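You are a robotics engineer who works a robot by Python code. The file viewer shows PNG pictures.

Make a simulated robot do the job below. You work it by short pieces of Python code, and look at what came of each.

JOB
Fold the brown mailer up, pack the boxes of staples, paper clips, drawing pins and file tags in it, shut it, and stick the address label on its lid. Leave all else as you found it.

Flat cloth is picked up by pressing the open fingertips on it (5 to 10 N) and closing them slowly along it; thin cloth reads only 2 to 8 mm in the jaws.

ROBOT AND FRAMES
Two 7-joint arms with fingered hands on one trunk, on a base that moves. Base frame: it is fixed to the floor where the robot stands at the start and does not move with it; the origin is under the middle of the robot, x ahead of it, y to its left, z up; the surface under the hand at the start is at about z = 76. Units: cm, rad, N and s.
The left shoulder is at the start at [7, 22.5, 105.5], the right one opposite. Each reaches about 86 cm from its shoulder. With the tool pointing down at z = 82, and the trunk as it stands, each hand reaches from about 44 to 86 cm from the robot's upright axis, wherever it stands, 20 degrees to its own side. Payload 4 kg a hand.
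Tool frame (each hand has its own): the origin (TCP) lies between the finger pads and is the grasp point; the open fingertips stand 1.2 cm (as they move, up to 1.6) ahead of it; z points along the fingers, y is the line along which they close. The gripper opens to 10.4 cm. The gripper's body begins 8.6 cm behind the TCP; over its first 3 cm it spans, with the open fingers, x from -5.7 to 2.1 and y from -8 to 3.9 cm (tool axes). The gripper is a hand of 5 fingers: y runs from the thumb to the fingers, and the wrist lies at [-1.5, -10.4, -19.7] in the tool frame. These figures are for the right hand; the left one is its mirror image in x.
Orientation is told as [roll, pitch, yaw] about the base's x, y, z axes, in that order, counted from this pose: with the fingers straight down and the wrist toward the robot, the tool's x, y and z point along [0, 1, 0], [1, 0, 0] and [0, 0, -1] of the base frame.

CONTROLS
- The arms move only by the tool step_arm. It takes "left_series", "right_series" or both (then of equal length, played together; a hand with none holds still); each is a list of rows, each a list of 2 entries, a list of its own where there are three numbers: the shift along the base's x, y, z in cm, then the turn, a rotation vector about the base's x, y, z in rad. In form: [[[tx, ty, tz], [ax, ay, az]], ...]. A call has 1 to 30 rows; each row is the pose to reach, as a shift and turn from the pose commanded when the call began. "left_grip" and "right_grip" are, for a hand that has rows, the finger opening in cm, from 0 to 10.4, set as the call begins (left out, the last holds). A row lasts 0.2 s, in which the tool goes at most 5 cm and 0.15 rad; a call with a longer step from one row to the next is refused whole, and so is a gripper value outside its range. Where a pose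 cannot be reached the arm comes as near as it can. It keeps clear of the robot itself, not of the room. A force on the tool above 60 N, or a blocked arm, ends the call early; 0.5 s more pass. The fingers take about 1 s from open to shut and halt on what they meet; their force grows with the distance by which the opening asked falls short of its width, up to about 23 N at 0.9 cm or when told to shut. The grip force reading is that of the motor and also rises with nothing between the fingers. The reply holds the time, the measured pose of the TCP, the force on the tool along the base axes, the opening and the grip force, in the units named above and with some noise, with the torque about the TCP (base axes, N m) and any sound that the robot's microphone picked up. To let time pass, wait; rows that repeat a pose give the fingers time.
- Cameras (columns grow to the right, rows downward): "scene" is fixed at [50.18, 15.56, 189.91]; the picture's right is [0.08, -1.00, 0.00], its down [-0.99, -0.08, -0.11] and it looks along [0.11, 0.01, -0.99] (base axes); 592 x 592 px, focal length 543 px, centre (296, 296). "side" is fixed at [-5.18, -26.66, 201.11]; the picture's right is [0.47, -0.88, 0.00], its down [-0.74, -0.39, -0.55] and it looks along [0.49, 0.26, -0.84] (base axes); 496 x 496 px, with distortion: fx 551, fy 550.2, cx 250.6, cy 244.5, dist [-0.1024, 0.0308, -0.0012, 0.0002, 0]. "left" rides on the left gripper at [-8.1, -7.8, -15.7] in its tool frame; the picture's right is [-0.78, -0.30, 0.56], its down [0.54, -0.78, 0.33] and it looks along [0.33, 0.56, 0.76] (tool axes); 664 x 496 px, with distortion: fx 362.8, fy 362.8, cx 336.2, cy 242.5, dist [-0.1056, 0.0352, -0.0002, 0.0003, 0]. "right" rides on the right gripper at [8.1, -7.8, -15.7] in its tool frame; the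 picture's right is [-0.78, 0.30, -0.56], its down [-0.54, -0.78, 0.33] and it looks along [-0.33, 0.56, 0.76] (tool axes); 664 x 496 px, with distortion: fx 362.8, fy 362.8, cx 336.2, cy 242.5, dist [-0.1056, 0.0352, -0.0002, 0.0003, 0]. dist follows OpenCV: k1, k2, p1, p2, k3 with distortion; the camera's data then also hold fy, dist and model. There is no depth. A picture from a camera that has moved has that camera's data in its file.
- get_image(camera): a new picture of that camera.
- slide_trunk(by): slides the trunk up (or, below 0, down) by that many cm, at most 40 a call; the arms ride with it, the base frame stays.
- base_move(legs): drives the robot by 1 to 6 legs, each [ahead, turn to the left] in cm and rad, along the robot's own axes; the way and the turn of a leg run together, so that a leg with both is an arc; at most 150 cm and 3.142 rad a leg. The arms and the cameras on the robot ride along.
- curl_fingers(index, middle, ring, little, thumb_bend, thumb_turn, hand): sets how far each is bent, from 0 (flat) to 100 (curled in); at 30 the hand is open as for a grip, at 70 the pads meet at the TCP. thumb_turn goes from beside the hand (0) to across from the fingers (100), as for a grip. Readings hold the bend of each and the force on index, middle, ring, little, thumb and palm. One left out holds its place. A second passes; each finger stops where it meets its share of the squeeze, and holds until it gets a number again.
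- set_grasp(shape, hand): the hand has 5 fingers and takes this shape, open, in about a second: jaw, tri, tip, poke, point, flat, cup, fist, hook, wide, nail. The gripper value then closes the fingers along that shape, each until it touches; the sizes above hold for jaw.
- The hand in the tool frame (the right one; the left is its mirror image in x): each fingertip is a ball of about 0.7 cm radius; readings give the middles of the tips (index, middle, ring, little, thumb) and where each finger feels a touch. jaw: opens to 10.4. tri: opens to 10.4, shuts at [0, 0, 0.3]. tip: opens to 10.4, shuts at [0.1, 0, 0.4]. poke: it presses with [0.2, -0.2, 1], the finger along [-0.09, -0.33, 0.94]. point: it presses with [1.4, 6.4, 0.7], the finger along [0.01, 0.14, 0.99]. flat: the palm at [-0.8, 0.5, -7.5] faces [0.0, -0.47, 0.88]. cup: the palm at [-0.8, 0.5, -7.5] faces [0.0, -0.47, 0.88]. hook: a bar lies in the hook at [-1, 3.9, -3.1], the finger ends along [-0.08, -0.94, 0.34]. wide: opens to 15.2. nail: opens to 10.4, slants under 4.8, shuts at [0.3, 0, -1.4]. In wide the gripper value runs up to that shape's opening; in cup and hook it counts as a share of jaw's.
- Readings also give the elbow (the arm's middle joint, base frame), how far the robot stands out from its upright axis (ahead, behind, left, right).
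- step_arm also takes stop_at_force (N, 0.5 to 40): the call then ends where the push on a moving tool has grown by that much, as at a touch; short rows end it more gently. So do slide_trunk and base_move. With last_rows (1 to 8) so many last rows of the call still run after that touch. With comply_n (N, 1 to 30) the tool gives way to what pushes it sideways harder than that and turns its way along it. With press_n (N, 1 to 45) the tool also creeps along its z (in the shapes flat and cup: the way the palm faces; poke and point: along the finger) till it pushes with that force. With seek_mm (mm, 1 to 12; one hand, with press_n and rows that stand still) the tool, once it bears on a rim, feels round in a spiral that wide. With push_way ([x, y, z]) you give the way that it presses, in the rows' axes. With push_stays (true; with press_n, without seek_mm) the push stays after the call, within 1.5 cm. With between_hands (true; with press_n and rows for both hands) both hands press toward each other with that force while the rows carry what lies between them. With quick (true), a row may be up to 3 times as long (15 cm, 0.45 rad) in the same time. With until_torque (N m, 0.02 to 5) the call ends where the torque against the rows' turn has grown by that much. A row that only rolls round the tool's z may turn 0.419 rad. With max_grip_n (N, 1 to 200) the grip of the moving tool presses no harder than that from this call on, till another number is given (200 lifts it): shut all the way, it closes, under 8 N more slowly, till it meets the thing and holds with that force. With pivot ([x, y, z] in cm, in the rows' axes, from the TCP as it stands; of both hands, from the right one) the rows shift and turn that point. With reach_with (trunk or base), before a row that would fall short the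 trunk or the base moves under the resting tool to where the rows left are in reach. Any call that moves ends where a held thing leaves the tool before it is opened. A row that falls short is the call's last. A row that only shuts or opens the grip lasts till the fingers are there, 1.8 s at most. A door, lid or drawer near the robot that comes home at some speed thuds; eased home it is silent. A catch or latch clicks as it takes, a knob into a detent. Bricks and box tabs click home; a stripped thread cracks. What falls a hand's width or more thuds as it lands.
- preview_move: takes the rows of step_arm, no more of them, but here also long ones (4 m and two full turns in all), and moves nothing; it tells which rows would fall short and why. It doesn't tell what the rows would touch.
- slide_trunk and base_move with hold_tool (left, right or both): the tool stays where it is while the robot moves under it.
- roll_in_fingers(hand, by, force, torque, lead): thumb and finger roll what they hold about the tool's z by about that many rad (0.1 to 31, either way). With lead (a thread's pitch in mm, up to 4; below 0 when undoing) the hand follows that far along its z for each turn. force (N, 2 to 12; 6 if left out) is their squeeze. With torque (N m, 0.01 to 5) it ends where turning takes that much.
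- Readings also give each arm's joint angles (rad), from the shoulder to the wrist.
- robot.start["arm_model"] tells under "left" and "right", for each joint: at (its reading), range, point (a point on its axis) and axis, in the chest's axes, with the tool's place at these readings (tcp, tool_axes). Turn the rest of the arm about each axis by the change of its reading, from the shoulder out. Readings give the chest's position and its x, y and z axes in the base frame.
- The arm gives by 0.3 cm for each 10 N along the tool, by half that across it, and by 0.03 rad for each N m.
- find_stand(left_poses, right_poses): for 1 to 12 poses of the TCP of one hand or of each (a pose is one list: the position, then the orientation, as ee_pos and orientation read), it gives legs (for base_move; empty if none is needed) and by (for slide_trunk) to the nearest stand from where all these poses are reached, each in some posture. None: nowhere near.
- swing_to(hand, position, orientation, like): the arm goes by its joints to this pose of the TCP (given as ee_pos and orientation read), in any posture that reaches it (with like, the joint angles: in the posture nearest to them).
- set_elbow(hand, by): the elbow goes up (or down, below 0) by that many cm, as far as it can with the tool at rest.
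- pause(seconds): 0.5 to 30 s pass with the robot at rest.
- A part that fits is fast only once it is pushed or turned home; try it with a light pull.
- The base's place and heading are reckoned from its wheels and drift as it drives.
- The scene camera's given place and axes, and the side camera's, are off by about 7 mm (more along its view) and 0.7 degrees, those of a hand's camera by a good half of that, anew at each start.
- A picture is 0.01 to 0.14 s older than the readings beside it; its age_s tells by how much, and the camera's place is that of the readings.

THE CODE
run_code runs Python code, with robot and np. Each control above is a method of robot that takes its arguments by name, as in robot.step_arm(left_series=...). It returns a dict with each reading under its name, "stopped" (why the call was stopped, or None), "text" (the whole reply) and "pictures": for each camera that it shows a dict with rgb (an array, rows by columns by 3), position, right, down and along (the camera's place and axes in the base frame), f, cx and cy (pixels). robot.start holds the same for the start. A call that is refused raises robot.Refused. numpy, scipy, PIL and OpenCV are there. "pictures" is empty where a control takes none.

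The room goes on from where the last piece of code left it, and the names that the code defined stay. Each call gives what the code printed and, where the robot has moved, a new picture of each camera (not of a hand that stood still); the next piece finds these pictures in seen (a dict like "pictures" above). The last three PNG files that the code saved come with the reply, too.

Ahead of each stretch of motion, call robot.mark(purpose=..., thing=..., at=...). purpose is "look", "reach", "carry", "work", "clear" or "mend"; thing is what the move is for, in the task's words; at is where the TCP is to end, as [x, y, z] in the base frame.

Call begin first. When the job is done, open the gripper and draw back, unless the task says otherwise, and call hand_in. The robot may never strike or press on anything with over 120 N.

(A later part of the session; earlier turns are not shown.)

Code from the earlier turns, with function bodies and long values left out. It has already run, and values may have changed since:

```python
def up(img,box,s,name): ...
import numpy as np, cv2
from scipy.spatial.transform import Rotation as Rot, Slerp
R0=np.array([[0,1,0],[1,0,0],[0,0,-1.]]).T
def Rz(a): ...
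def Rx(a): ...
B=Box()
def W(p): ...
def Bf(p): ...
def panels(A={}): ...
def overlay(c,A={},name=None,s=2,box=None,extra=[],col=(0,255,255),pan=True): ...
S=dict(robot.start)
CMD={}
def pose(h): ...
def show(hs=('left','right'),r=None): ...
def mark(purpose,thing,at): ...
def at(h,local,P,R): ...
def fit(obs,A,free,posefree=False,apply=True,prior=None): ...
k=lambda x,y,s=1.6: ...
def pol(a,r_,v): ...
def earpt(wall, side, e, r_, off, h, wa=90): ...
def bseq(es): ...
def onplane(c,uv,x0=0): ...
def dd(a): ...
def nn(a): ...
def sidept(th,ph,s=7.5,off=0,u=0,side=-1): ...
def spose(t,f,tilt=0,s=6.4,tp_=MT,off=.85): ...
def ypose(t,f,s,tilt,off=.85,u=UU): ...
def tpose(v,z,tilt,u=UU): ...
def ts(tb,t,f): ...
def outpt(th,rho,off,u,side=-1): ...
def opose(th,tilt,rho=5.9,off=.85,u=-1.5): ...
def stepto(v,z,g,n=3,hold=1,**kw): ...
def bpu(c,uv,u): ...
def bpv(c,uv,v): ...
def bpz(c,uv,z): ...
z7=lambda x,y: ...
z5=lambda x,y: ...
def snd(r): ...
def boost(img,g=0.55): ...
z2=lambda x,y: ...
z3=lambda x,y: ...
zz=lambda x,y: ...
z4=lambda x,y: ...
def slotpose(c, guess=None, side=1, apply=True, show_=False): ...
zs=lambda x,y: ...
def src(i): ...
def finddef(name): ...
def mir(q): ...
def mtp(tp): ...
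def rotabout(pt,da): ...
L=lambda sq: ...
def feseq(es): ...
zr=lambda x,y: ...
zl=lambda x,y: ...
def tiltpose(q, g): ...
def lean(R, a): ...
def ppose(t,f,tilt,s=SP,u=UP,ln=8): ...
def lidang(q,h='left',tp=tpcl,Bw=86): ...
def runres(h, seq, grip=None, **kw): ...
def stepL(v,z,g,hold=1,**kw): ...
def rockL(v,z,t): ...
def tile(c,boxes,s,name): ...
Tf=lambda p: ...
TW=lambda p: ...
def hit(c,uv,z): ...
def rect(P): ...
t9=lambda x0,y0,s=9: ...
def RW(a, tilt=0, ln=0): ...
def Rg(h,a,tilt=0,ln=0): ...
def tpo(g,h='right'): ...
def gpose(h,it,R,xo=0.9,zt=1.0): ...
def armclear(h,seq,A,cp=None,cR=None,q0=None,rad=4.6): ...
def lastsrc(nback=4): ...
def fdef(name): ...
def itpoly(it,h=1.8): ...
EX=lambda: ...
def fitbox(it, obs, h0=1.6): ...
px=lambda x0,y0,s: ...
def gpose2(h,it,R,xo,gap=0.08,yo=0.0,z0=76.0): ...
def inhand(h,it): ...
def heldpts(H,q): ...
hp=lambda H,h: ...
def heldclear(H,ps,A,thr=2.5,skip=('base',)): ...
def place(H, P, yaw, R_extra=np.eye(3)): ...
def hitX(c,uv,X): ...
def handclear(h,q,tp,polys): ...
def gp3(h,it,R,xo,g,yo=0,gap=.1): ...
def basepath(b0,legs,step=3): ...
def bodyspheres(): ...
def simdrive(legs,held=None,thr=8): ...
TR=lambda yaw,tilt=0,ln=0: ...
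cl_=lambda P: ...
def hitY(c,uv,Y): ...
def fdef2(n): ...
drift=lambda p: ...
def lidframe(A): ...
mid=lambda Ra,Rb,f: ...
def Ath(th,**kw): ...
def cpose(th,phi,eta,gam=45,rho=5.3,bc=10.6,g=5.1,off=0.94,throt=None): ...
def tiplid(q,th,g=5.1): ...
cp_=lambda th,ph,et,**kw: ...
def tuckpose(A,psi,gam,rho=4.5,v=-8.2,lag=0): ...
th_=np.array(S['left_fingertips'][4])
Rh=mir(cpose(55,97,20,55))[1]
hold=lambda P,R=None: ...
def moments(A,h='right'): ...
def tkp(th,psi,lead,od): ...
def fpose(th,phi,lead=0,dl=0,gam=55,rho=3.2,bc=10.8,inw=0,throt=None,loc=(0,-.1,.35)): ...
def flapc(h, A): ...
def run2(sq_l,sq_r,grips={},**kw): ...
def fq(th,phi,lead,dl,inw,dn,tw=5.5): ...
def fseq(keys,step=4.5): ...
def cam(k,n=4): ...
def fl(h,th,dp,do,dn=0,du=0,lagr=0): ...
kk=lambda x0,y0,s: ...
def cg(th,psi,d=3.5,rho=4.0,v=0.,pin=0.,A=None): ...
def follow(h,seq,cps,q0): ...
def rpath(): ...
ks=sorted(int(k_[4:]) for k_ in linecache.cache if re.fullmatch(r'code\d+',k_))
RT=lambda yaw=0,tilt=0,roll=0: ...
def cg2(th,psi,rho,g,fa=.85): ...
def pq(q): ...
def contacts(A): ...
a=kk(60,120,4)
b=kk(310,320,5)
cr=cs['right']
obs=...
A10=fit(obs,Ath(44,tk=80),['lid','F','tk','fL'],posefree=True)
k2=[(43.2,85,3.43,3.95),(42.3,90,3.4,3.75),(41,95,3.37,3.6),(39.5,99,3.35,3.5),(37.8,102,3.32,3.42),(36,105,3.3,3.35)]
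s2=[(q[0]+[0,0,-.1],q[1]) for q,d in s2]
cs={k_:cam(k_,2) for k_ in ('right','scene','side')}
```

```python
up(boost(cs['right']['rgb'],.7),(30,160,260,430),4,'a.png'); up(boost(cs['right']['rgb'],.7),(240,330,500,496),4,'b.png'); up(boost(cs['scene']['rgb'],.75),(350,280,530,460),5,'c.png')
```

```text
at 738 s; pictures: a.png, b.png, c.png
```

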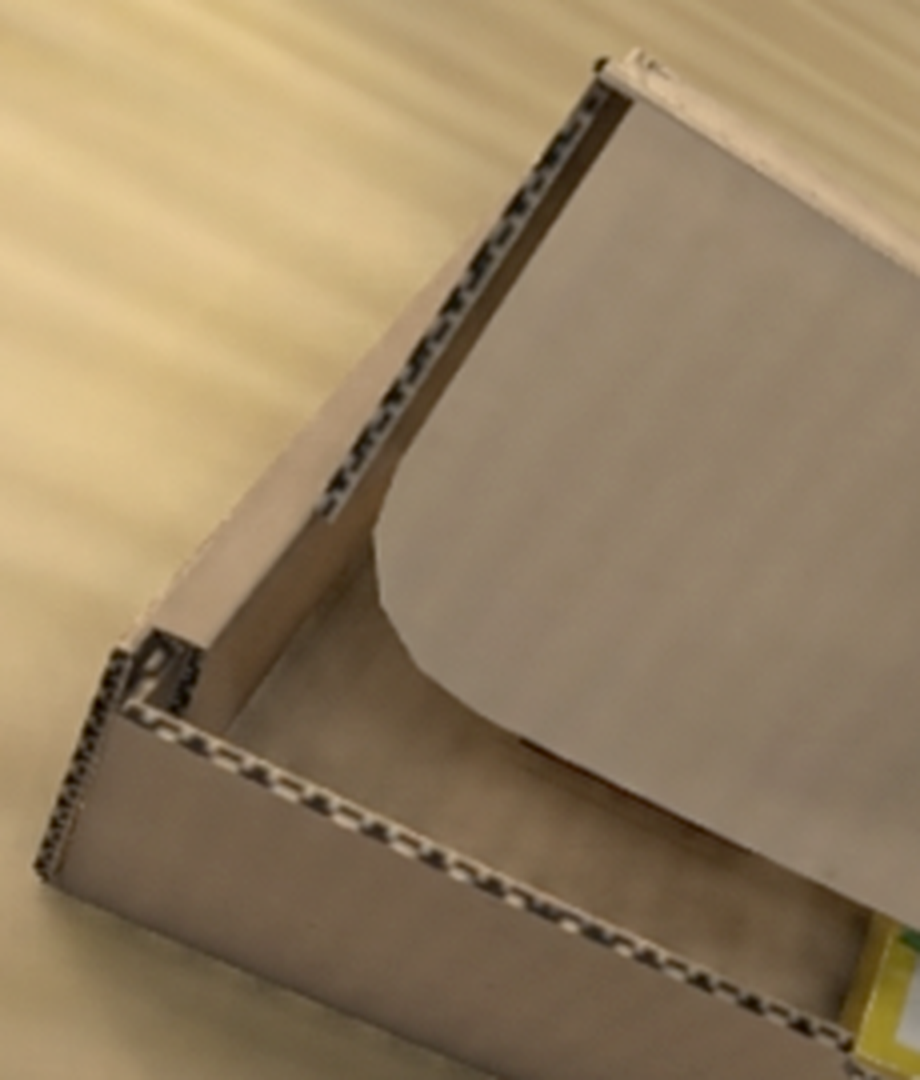

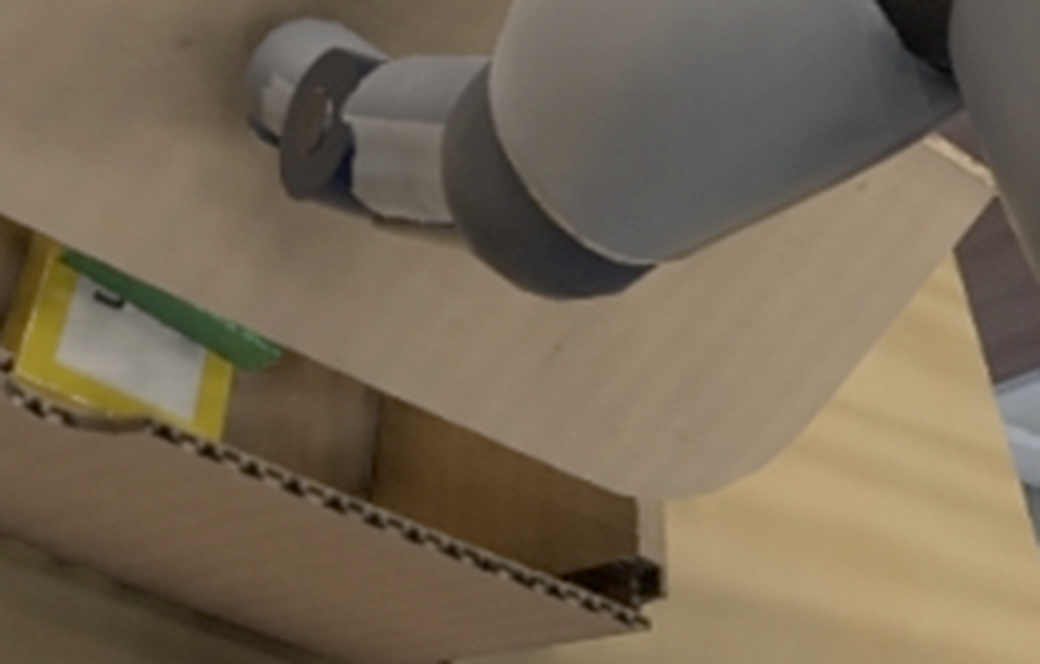

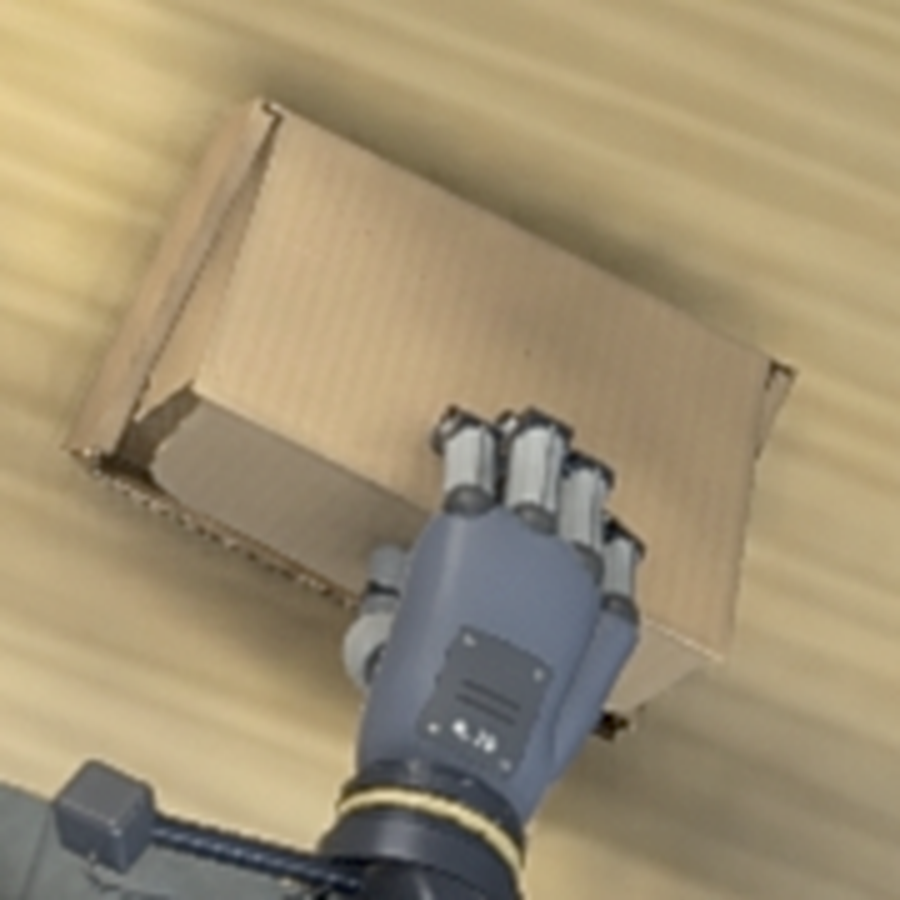

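```python
a=kk(30,160,4); b=kk(240,330,4); c_=kk(350,280,5); cr=cs['right']; sc=cs['scene']
obs=[(cr,a(602,68),'lid',2),(cr,a(135,640),'L',3),(cr,a(45,876),'L',0),(cr,a(130,706),'F',2),(cr,a(328,514),'fL',5),(cr,a(560,760),'tk',(3,4)),(cr,a(900,924),'tk',(3,4)),(cr,a(700,982),'F',(2,3)),(cr,a(450,1058),'F',(0,1)),
     (cr,b(1000,188),'lid',3),(cr,b(648,622),'F',3),(cr,b(560,468),'tk',(3,4)),(cr,b(900,308),'tk',(0,1)),(cr,a(470,350),'tk',(6,7))]
A11=fit(obs,Ath(36,tk=92),['lid','F','tk','fL'],posefree=True); print(180-A11['B']-A11['lid']); contacts(A11); overlay(cr,A11,'a.png',1.5)
obs2=[(sc,c_(283,113),'lid',1),(sc,c_(772,362),'lid',0),(sc,c_(193,387),'lid',2),(sc,c_(723,660),'lid',3),(sc,c_(230,532),'tk',(3,4)),(sc,c_(340,588),'tk',(3,4)),(sc,c_(230,541),'F',(2,3)),(sc,c_(340,598),'F',(2,3)),(sc,c_(617,737),'F',3),(sc,c_(66,447),'L',0),(sc,c_(258,100),'L',2),(sc,c_(797,374),'R',2)]
A11s=fit(obs2,A11,['lid','F','tk'],posefree=True,apply=False); print(180-A11s['B']-A11s['lid'])
```

```text
{'lid': 55.1, 'F': 84.6, 'tk': 90.7, 'fL': 88.9} pose [ 0.   -0.08 -0.15] res(mm) [ 0.3  0.1 -0.3  0.3 -0.4 -0.3 -0.5  0.1 -0.2  0.4 -0.1  0.   0.7 -1.3
  0.5 -0.   1.   0.2  0.2 -0.2 -0. ]
35.807519686117985
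tip 0 [-2.45 -0.87]; tip 1 [-2.44 -0.98]; tip 2 [-2.19 -1.29]; tip 3 [-1.02 -1.51]; tip 4 [ 3.3  -0.63]; 
{'lid': 55.8, 'F': 86.0, 'tk': 92.5} pose [ 0.13  0.59 -0.03] res(mm) [ 2.1  0.3 -0.4 -1.8  0.2  0.6  0.1 -0.4 -0.1  0.1  0.2  0.4 -0.7  0.3
 -1.4 -0.   1.1  1.3 -0.4 -0.1]
35.14416248625396
at 738 s; pictures: a.png
```

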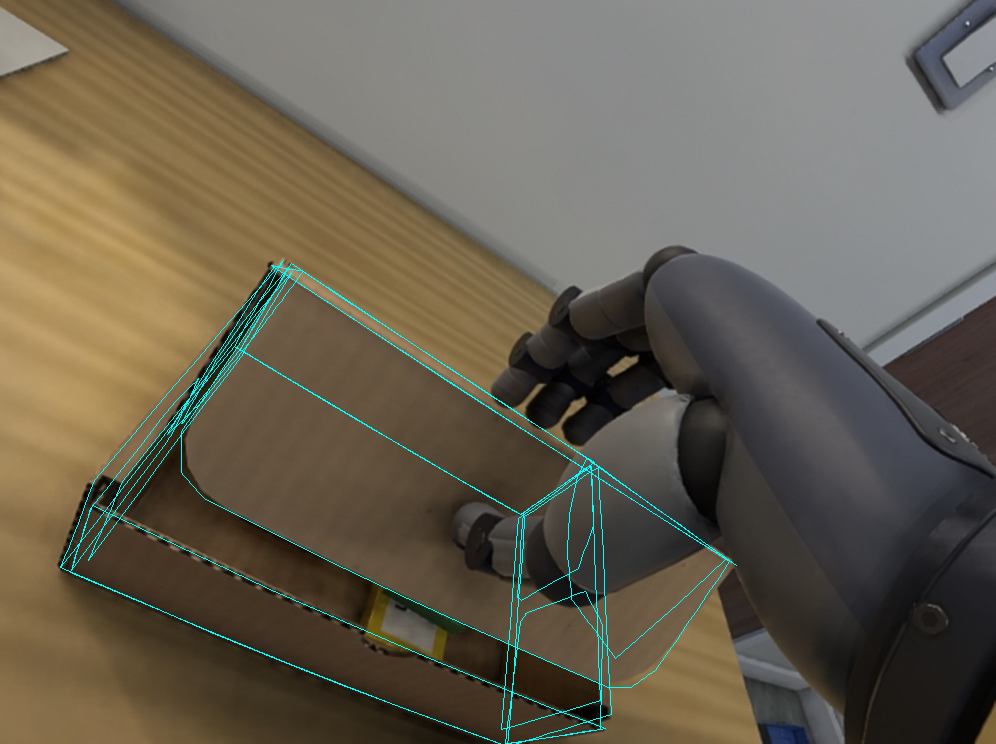

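```python
AA=dict(A11); vR=Bf(CMD['right'][0])[1]; err=pose('right')[0]-CMD['right'][0]; err=Rz(B.a)@((err@Rz(B.a))*[1,0,1])
def cg3(th,Fb,Tb):
    o,eb,ea=lidframe(Ath(th)); c=o+14.75*eb+[0,vR,0]; Fc=c+Fb[0]*eb+Fb[1]*ea; Tc=c+Tb[0]*eb+Tb[1]*ea
    y=(Fc-Tc)/np.linalg.norm(Fc-Tc); x=np.array([0,1.,0]); R=Rz(B.a)@np.c_[x,y,np.cross(x,y)]@Rx(-2.6)
    q=at('right',[0,-.09,.3],W((Fc+Tc)/2),R); return (q[0]-err,q[1])
print(pq(cg3(35.8,(-2.45,-.87),(.59,3.31))),pq(CMD['right']))
F0,T0,F1,T1=np.array([-2.45,-.87]),np.array([.59,3.31]),np.array([-2.4,-.76]),np.array([-.05,3.2])
s3=[cg3(th,F0+(F1-F0)*t,T0+(T1-T0)*t) for th,t in((35.2,.35),(34.2,.7),(33,.95),(31.8,1),(30.6,1))]
for q in s3: print(pq(q))
```

```text
(array([-3.9 ,  0.84, 14.76]), -20.8) (array([-3.9 ,  0.84, 14.76]), -20.7)
(array([-3.9 ,  0.84, 14.57]), -23.1)
(array([-3.95,  0.84, 14.3 ]), -26.0)
(array([-4.04,  0.84, 14.01]), -28.6)
(array([-4.16,  0.84, 13.74]), -30.1)
(array([-4.3 ,  0.84, 13.49]), -31.3)
at 738 s; pictures: none, as the robot has not moved
```

```python
mark('work','tuck flap of the mailer',s3[-1][0])
r=runres('right',s3,grip=3.5,quiet=True); show(['right']); print(S.get('right_touch'),S['right_fingertips']); moments(Ath(30.6,tk=101))
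cs={k_:cam(k_,2) for k_ in ('right','scene','side')}
overlay(cs['right'],Ath(30.6,tk=101),'a.png',1.5); contacts(Ath(30.6,tk=101)); up(boost(cs['scene']['rgb'],.75),(350,280,530,460),5,'c.png')
```

```text
right box [-4.48  1.07 13.57] rpy [  0.1 -31.2   0.4] err [-0.19  0.23  0.08] F(box) [-1.5  1.1  2.5] w 3.48 ff [0.9, 0.2, 0.4, 0.0, 3.1, 0.0] q [ 1.08  0.32 -1.53  1.87 -0.1  -1.7   1.6 ]
t 739.3 stopped: None
[[0.6, 1.91, 0.71], None, [-2.63, 1.59, 0.33], None, [-0.01, -2.02, 0.81]] [[0.57, 2.35, 0.49], [-0.99, 2.38, 0.35], [-2.76, 2.19, 0.06], [-4.35, 2.21, -1.16], [-0.05, -2.51, 0.24]]
theta 30.6 tk 101.0 F [-1.5  1.1  2.5] T [-1.  3. -1.] {'tuck': 4.2, 'lid': 25.0, 'base': 13.5}
tip 0 [-2.71 -0.63]; tip 1 [-2.61 -0.73]; tip 2 [-2.28 -0.7 ]; tip 3 [-1.22 -1.3 ]; tip 4 [ 3.51 -0.48];
at 739 s; pictures: scene, right, side, a.png, c.png
```

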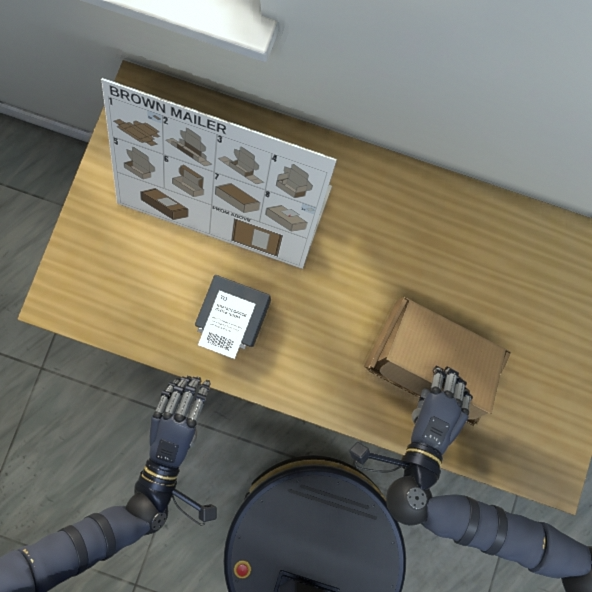

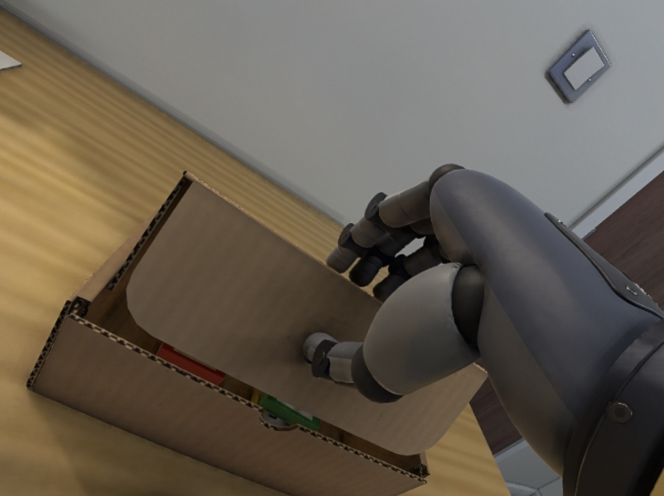

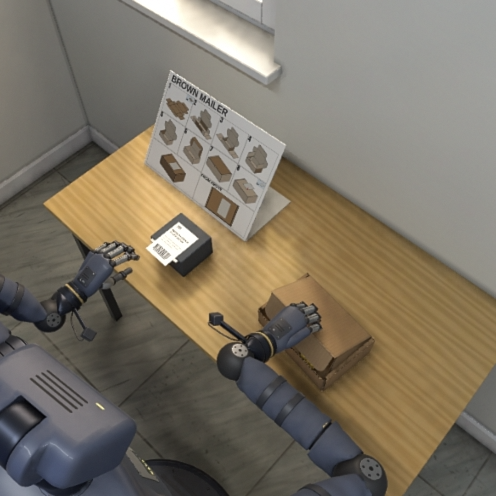

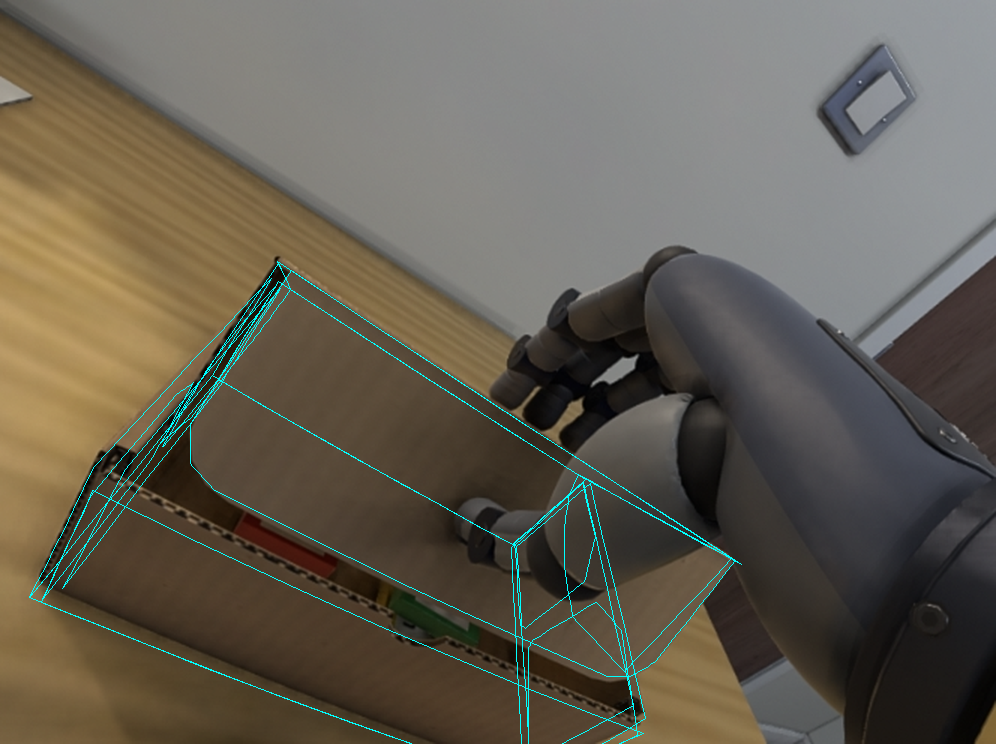

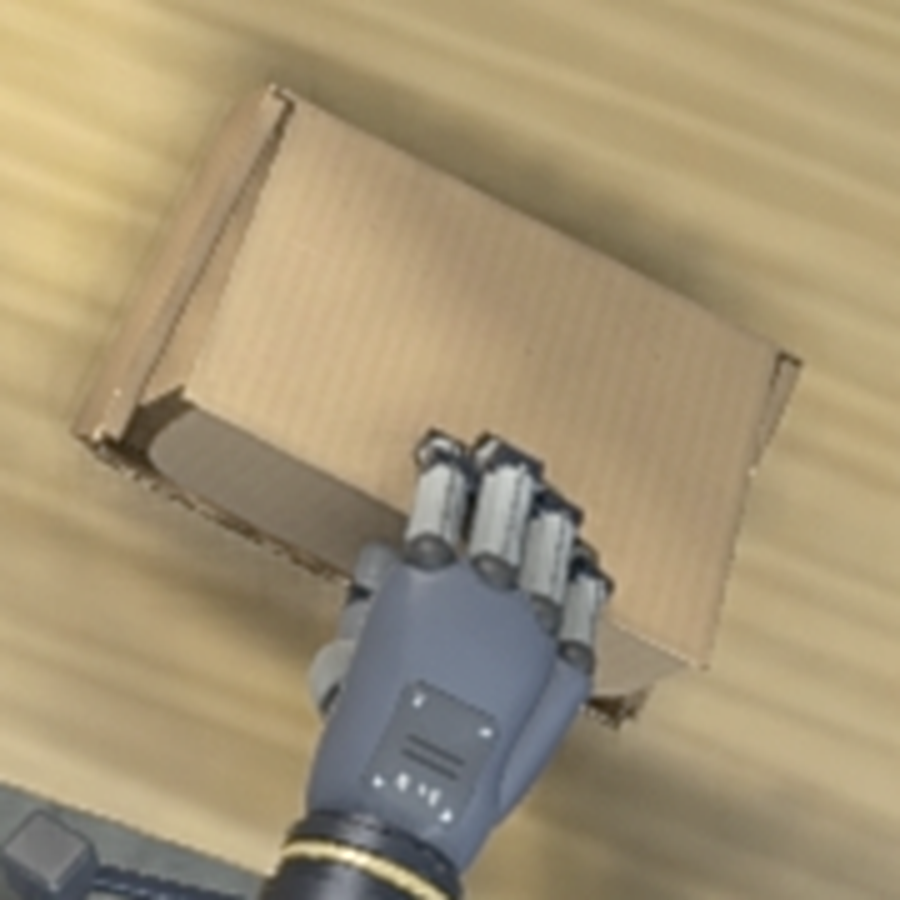

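```python
up(boost(cs['right']['rgb'],.7),(20,160,250,430),4,'a.png'); up(boost(cs['right']['rgb'],.7),(240,330,500,496),4,'b.png')
scn=cam('scene',8); up(boost(scn['rgb'],.75),(360,345,430,410),14,'c.png')
```

```text
at 739 s; pictures: a.png, b.png, c.png
```

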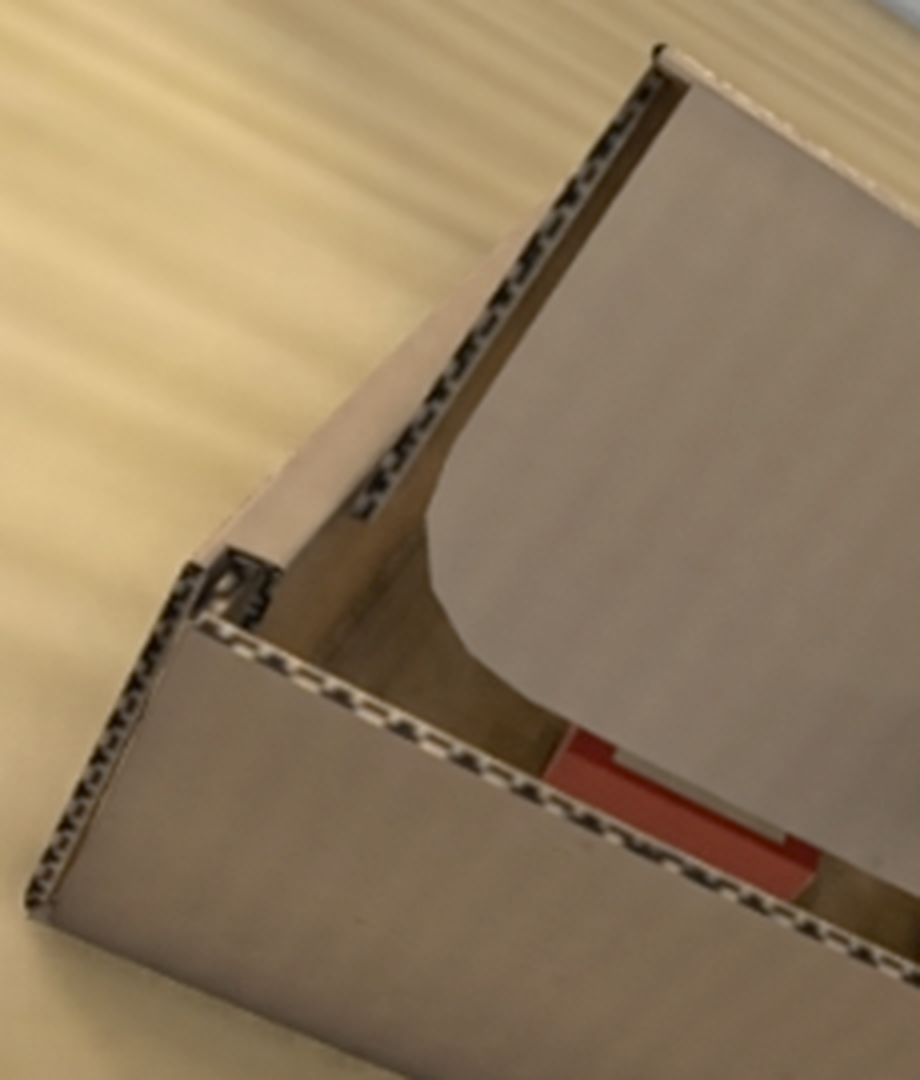

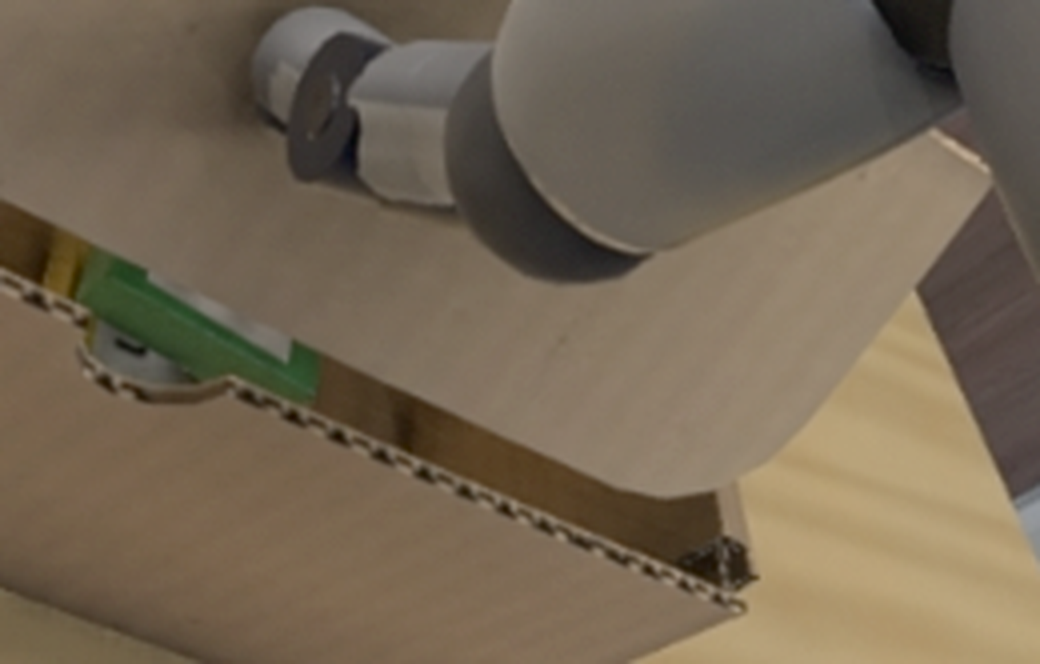

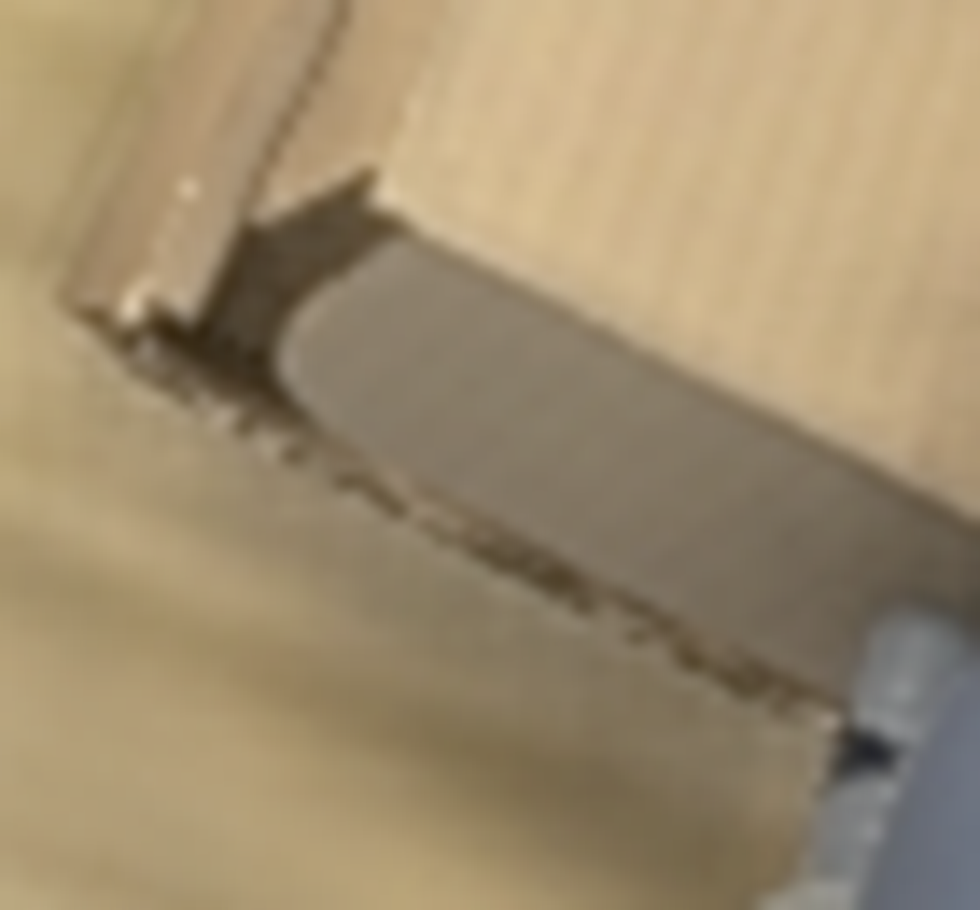

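```python
a=kk(20,160,4); b=kk(240,330,4); c_=kk(350,280,5); c2=kk(360,345,14); cr=cs['right']; sc=cs['scene']
obs=[(cr,a(660,52),'lid',2),(cr,a(205,558),'L',3),(cr,a(35,910),'L',0),(cr,a(203,620),'F',2),(cr,a(362,516),'fL',5),(cr,a(570,722),'tk',(3,4)),(cr,a(900,886),'tk',(3,4)),(cr,a(700,877),'F',(2,3)),(cr,a(380,1068),'F',(0,1)),
     (cr,b(992,176),'lid',3),(cr,b(742,606),'F',3),(cr,b(560,466),'tk',(3,4)),(cr,b(880,336),'tk',(0,1)),(cr,a(540,320),'tk',(6,7))]
A12=fit(obs,Ath(30.6,tk=95),['lid','F','tk','fL'],posefree=True); print(180-A12['B']-A12['lid']); contacts(A12)
obs2=[(sc,c_(295,101),'lid',1),(sc,c_(778,352),'lid',0),(sc,c_(186,390),'lid',2),(sc,c_(710,667),'lid',3),(scn,c2(500,528),'tk',(3,4)),(scn,c2(780,672),'tk',(3,4)),(scn,c2(500,553),'F',(2,3)),(scn,c2(780,698),'F',(2,3)),(sc,c_(621,727),'F',3),(sc,c_(76,433),'L',0),(sc,c_(272,86),'L',2),(sc,c_(802,364),'R',2)]
A12s=fit(obs2,A12,['lid','F','tk'],posefree=True,apply=False); print(180-A12s['B']-A12s['lid'])
def margin(A):
    o,eb,ea=lidframe(A); P=panels(A); tip=(P['tk'][3]+P['tk'][4])/2; f=(P['F'][2]+P['F'][3])/2
    return round(np.linalg.norm(f-o)-np.linalg.norm(tip-o)-.28,2),round(tip[2]-f[2],2)
print(margin(A12),margin(A12s))
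```

```text
{'lid': 61.3, 'F': 84.8, 'tk': 91.9, 'fL': 88.5} pose [ 0.57 -0.03 -0.66] res(mm) [ 0.5  0.2 -0.   0.4 -0.5 -0.2 -0.2  0.1 -0.1  0.1  0.2  0.5  0.4 -1.3
  1.   0.1  0.5  0.1 -0.3 -0.5  0.5]
29.610612888295428
tip 0 [-2.21 -0.55]; tip 1 [-2.13 -0.66]; tip 2 [-1.82 -0.65]; tip 3 [-0.79 -1.27]; tip 4 [ 3.55 -0.48]; 
{'lid': 61.1, 'F': 86.2, 'tk': 94.7} pose [0.1  0.55 0.1 ] res(mm) [ 1.4  0.   0.3 -1.2  0.4  0.4 -0.6 -1.4 -0.2  0.2  0.2 -0.  -0.4 -0.1
 -2.7  0.  -0.3  1.7  0.7  0.6]
29.820346974224634
(np.float64(-0.17), np.float64(1.12)) (np.float64(-0.05), np.float64(1.01))
at 739 s; pictures: none, as the robot has not moved
```

```python
AA=dict(A12); vR=Bf(CMD['right'][0])[1]; err=pose('right')[0]-CMD['right'][0]; err=Rz(B.a)@((err@Rz(B.a))*[1,0,1])
F0,T0=np.array([-2.21,-.55]),np.array([.36,3.56]); q0=cg3(29.6,F0,T0); print(pq(q0),pq(CMD['right']))
def rel(q): # same change applied to the commanded pose
    return (CMD['right'][0]+q[0]-q0[0],q[1]@q0[1].T@CMD['right'][1])
F1,T1=np.array([-2.18,-.45]),np.array([-.06,3.45])
s4=[rel(cg3(29.6,F0+(F1-F0)*t,T0+(T1-T0)*t)) for t in(.35,.7,1,1)]
print(pq(s4[-1]),np.linalg.norm(F1-T1),np.linalg.norm(F0-T0))
r=runres('right',s4,grip=3.0,quiet=True); show(['right']); print(S.get('right_touch'),S['right_fingertips']); moments(Ath(29.6,tk=99))
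cs={k_:cam(k_,4) for k_ in ('right','scene')}
overlay(cs['right'],Ath(29.6,tk=99),'a.png',1.5); contacts(Ath(29.6,tk=99)); up(boost(cs['scene']['rgb'],.75),(360,345,430,410),14,'c.png')
```

```text
(array([-4.83,  0.81, 13.44]), -31.0) (array([-4.87,  0.81, 13.49]), -31.3)
(array([-4.72,  0.81, 13.39]), -34.8) 4.438963843060676 4.847370421166511
right box [-4.86  0.88 13.54] rpy [  0.3 -35.    0.6] err [-0.14  0.07  0.15] F(box) [-0.8  1.9  2.2] w 3.32 ff [2.1, 0.7, 0.8, 0.0, 3.3, 0.1] q [ 1.08  0.32 -1.58  1.86 -0.17 -1.7   1.64]
t 740.7 stopped: None
[[0.55, 1.8, 0.65], [-1.09, 1.76, 0.51], [-2.71, 1.58, 0.3], None, [-0.05, -2.04, 0.96]] [[0.54, 2.27, 0.42], [-1.13, 2.38, 0.3], [-2.7, 2.11, -0.04], [-4.29, 2.02, -1.18], [0.03, -2.37, 0.26]]
theta 29.6 tk 99.0 F [-0.8  1.9  2.2] T [1. 4. 1.] {'tuck': 4.4, 'lid': 26.5, 'base': 19.8}
tip 0 [-2.19 -0.68]; tip 1 [-2.15 -0.84]; tip 2 [-1.75 -0.74]; tip 3 [-0.7  -1.16]; tip 4 [ 3.4  -0.48];
at 741 s; pictures: scene, right, side, a.png, c.png
```

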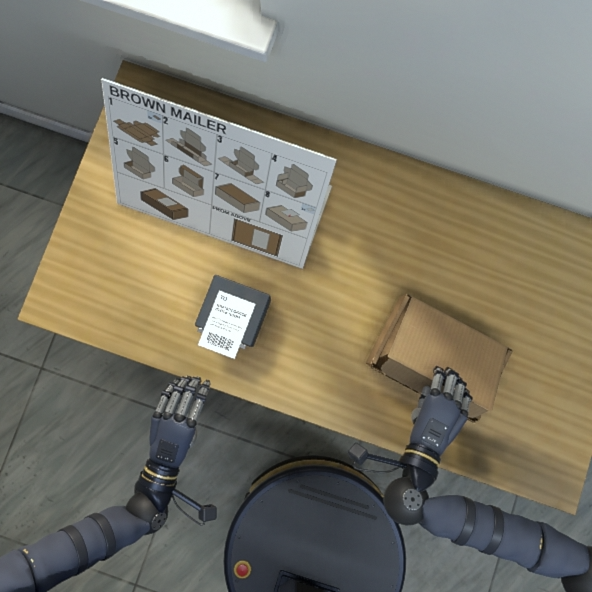

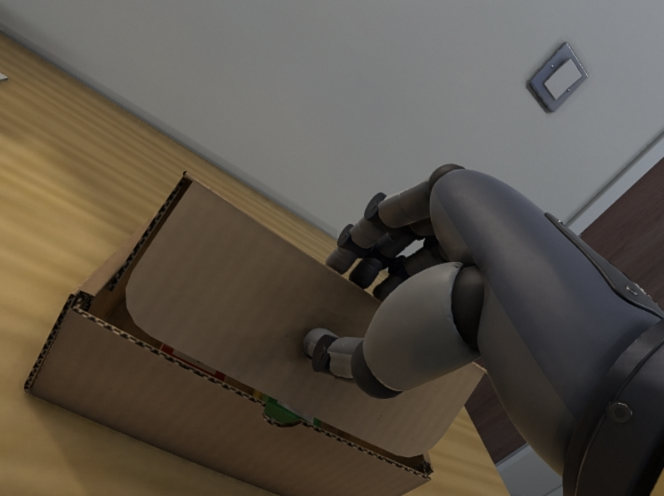

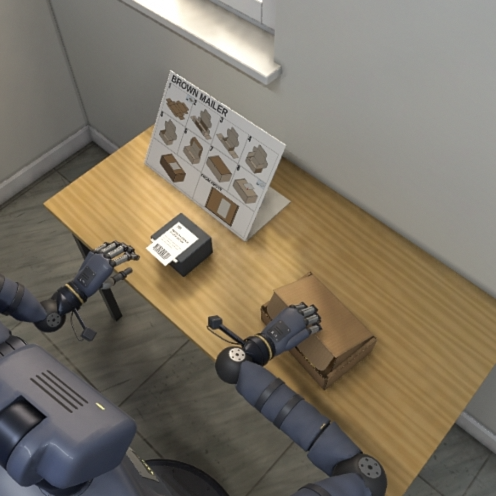

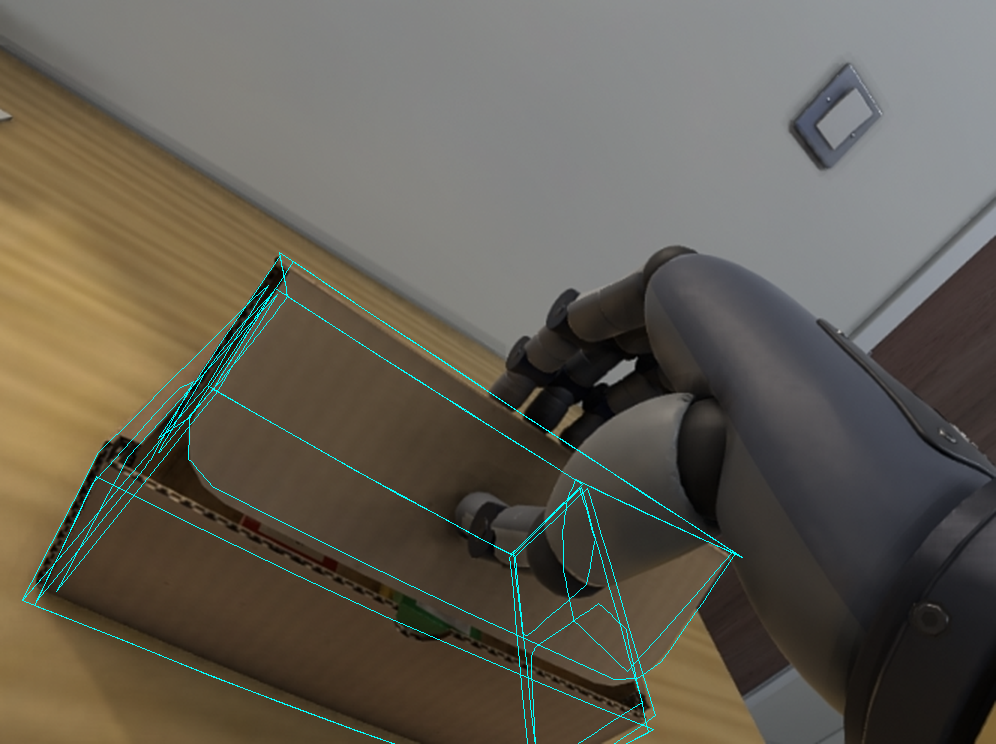

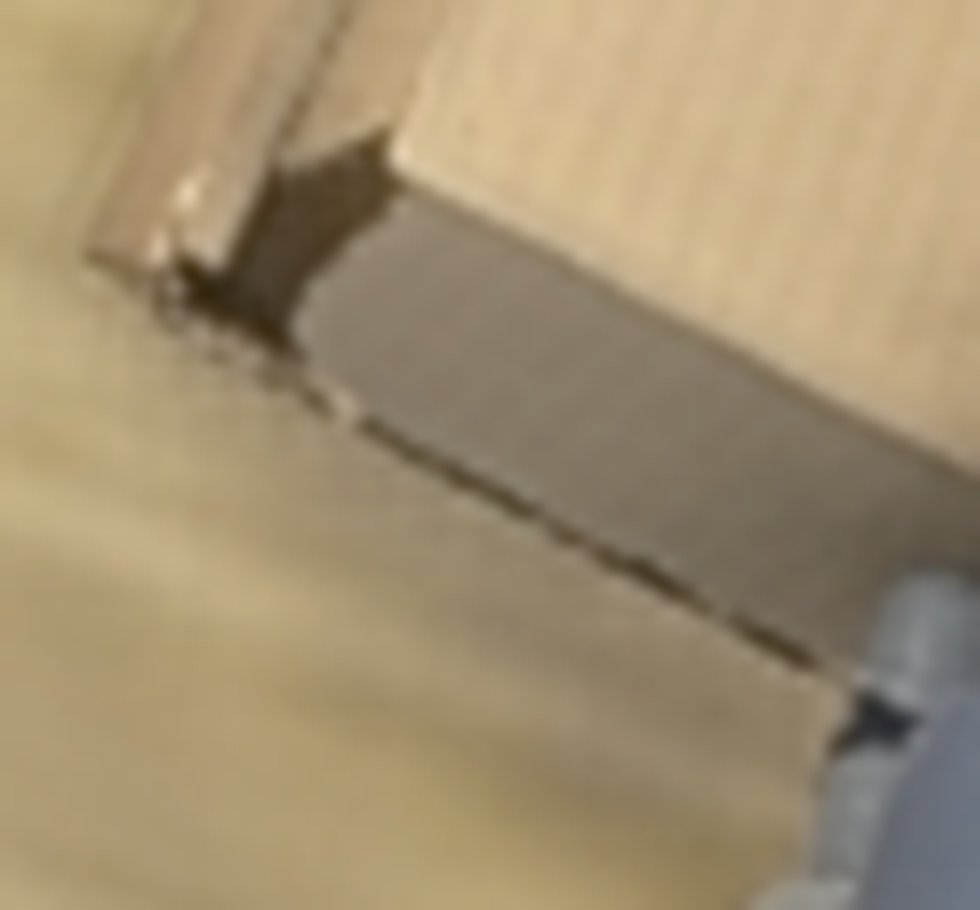

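```python
up(boost(cs['right']['rgb'],.7),(20,160,250,430),4,'a.png'); up(boost(cs['right']['rgb'],.7),(240,330,500,496),4,'b.png'); up(boost(cs['scene']['rgb'],.75),(350,280,530,460),5,'c.png')
print(th_,np.round(Rot.from_matrix(Rz(-B.a)@Rh@R0.T).as_euler('xyz',degrees=True),1))
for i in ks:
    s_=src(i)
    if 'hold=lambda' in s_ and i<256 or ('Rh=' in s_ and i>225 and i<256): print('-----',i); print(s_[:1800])
```

```text
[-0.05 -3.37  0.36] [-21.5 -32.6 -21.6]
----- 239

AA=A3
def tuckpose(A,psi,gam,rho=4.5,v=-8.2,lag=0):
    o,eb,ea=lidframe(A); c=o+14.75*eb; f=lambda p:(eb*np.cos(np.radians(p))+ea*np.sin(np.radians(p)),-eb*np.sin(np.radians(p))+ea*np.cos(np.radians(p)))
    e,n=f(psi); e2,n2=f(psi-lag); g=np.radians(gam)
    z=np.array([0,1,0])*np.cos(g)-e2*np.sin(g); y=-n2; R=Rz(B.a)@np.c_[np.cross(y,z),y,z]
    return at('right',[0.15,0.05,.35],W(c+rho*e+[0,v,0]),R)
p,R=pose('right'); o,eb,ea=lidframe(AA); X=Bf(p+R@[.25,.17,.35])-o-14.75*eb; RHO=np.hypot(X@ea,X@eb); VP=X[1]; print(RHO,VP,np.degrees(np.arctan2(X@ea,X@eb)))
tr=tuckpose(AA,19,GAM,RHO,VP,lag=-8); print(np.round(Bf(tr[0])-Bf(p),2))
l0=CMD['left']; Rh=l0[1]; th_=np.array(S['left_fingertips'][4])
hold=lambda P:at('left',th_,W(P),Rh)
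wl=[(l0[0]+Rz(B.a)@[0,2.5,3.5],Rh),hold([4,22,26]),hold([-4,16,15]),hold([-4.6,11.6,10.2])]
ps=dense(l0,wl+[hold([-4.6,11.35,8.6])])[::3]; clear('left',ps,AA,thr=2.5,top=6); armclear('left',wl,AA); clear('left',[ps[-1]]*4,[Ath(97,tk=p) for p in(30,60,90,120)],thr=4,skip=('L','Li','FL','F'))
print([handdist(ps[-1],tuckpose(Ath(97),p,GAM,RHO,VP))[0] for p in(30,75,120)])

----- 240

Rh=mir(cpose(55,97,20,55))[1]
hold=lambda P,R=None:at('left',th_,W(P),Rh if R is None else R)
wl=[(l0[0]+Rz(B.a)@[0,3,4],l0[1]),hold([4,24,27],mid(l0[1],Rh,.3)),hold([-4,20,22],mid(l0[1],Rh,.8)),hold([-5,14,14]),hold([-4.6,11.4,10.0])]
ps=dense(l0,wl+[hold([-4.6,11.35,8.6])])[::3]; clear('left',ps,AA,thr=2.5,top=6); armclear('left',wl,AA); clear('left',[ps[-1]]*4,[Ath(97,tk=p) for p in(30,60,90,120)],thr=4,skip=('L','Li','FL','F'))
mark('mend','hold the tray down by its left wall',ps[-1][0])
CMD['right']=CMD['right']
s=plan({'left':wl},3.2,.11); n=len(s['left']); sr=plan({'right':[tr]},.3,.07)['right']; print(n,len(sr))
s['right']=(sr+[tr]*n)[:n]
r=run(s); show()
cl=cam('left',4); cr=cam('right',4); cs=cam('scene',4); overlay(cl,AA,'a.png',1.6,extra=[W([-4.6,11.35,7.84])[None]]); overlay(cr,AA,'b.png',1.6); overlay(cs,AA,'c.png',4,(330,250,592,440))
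at 741 s; pictures: a.png, b.png, c.png
```

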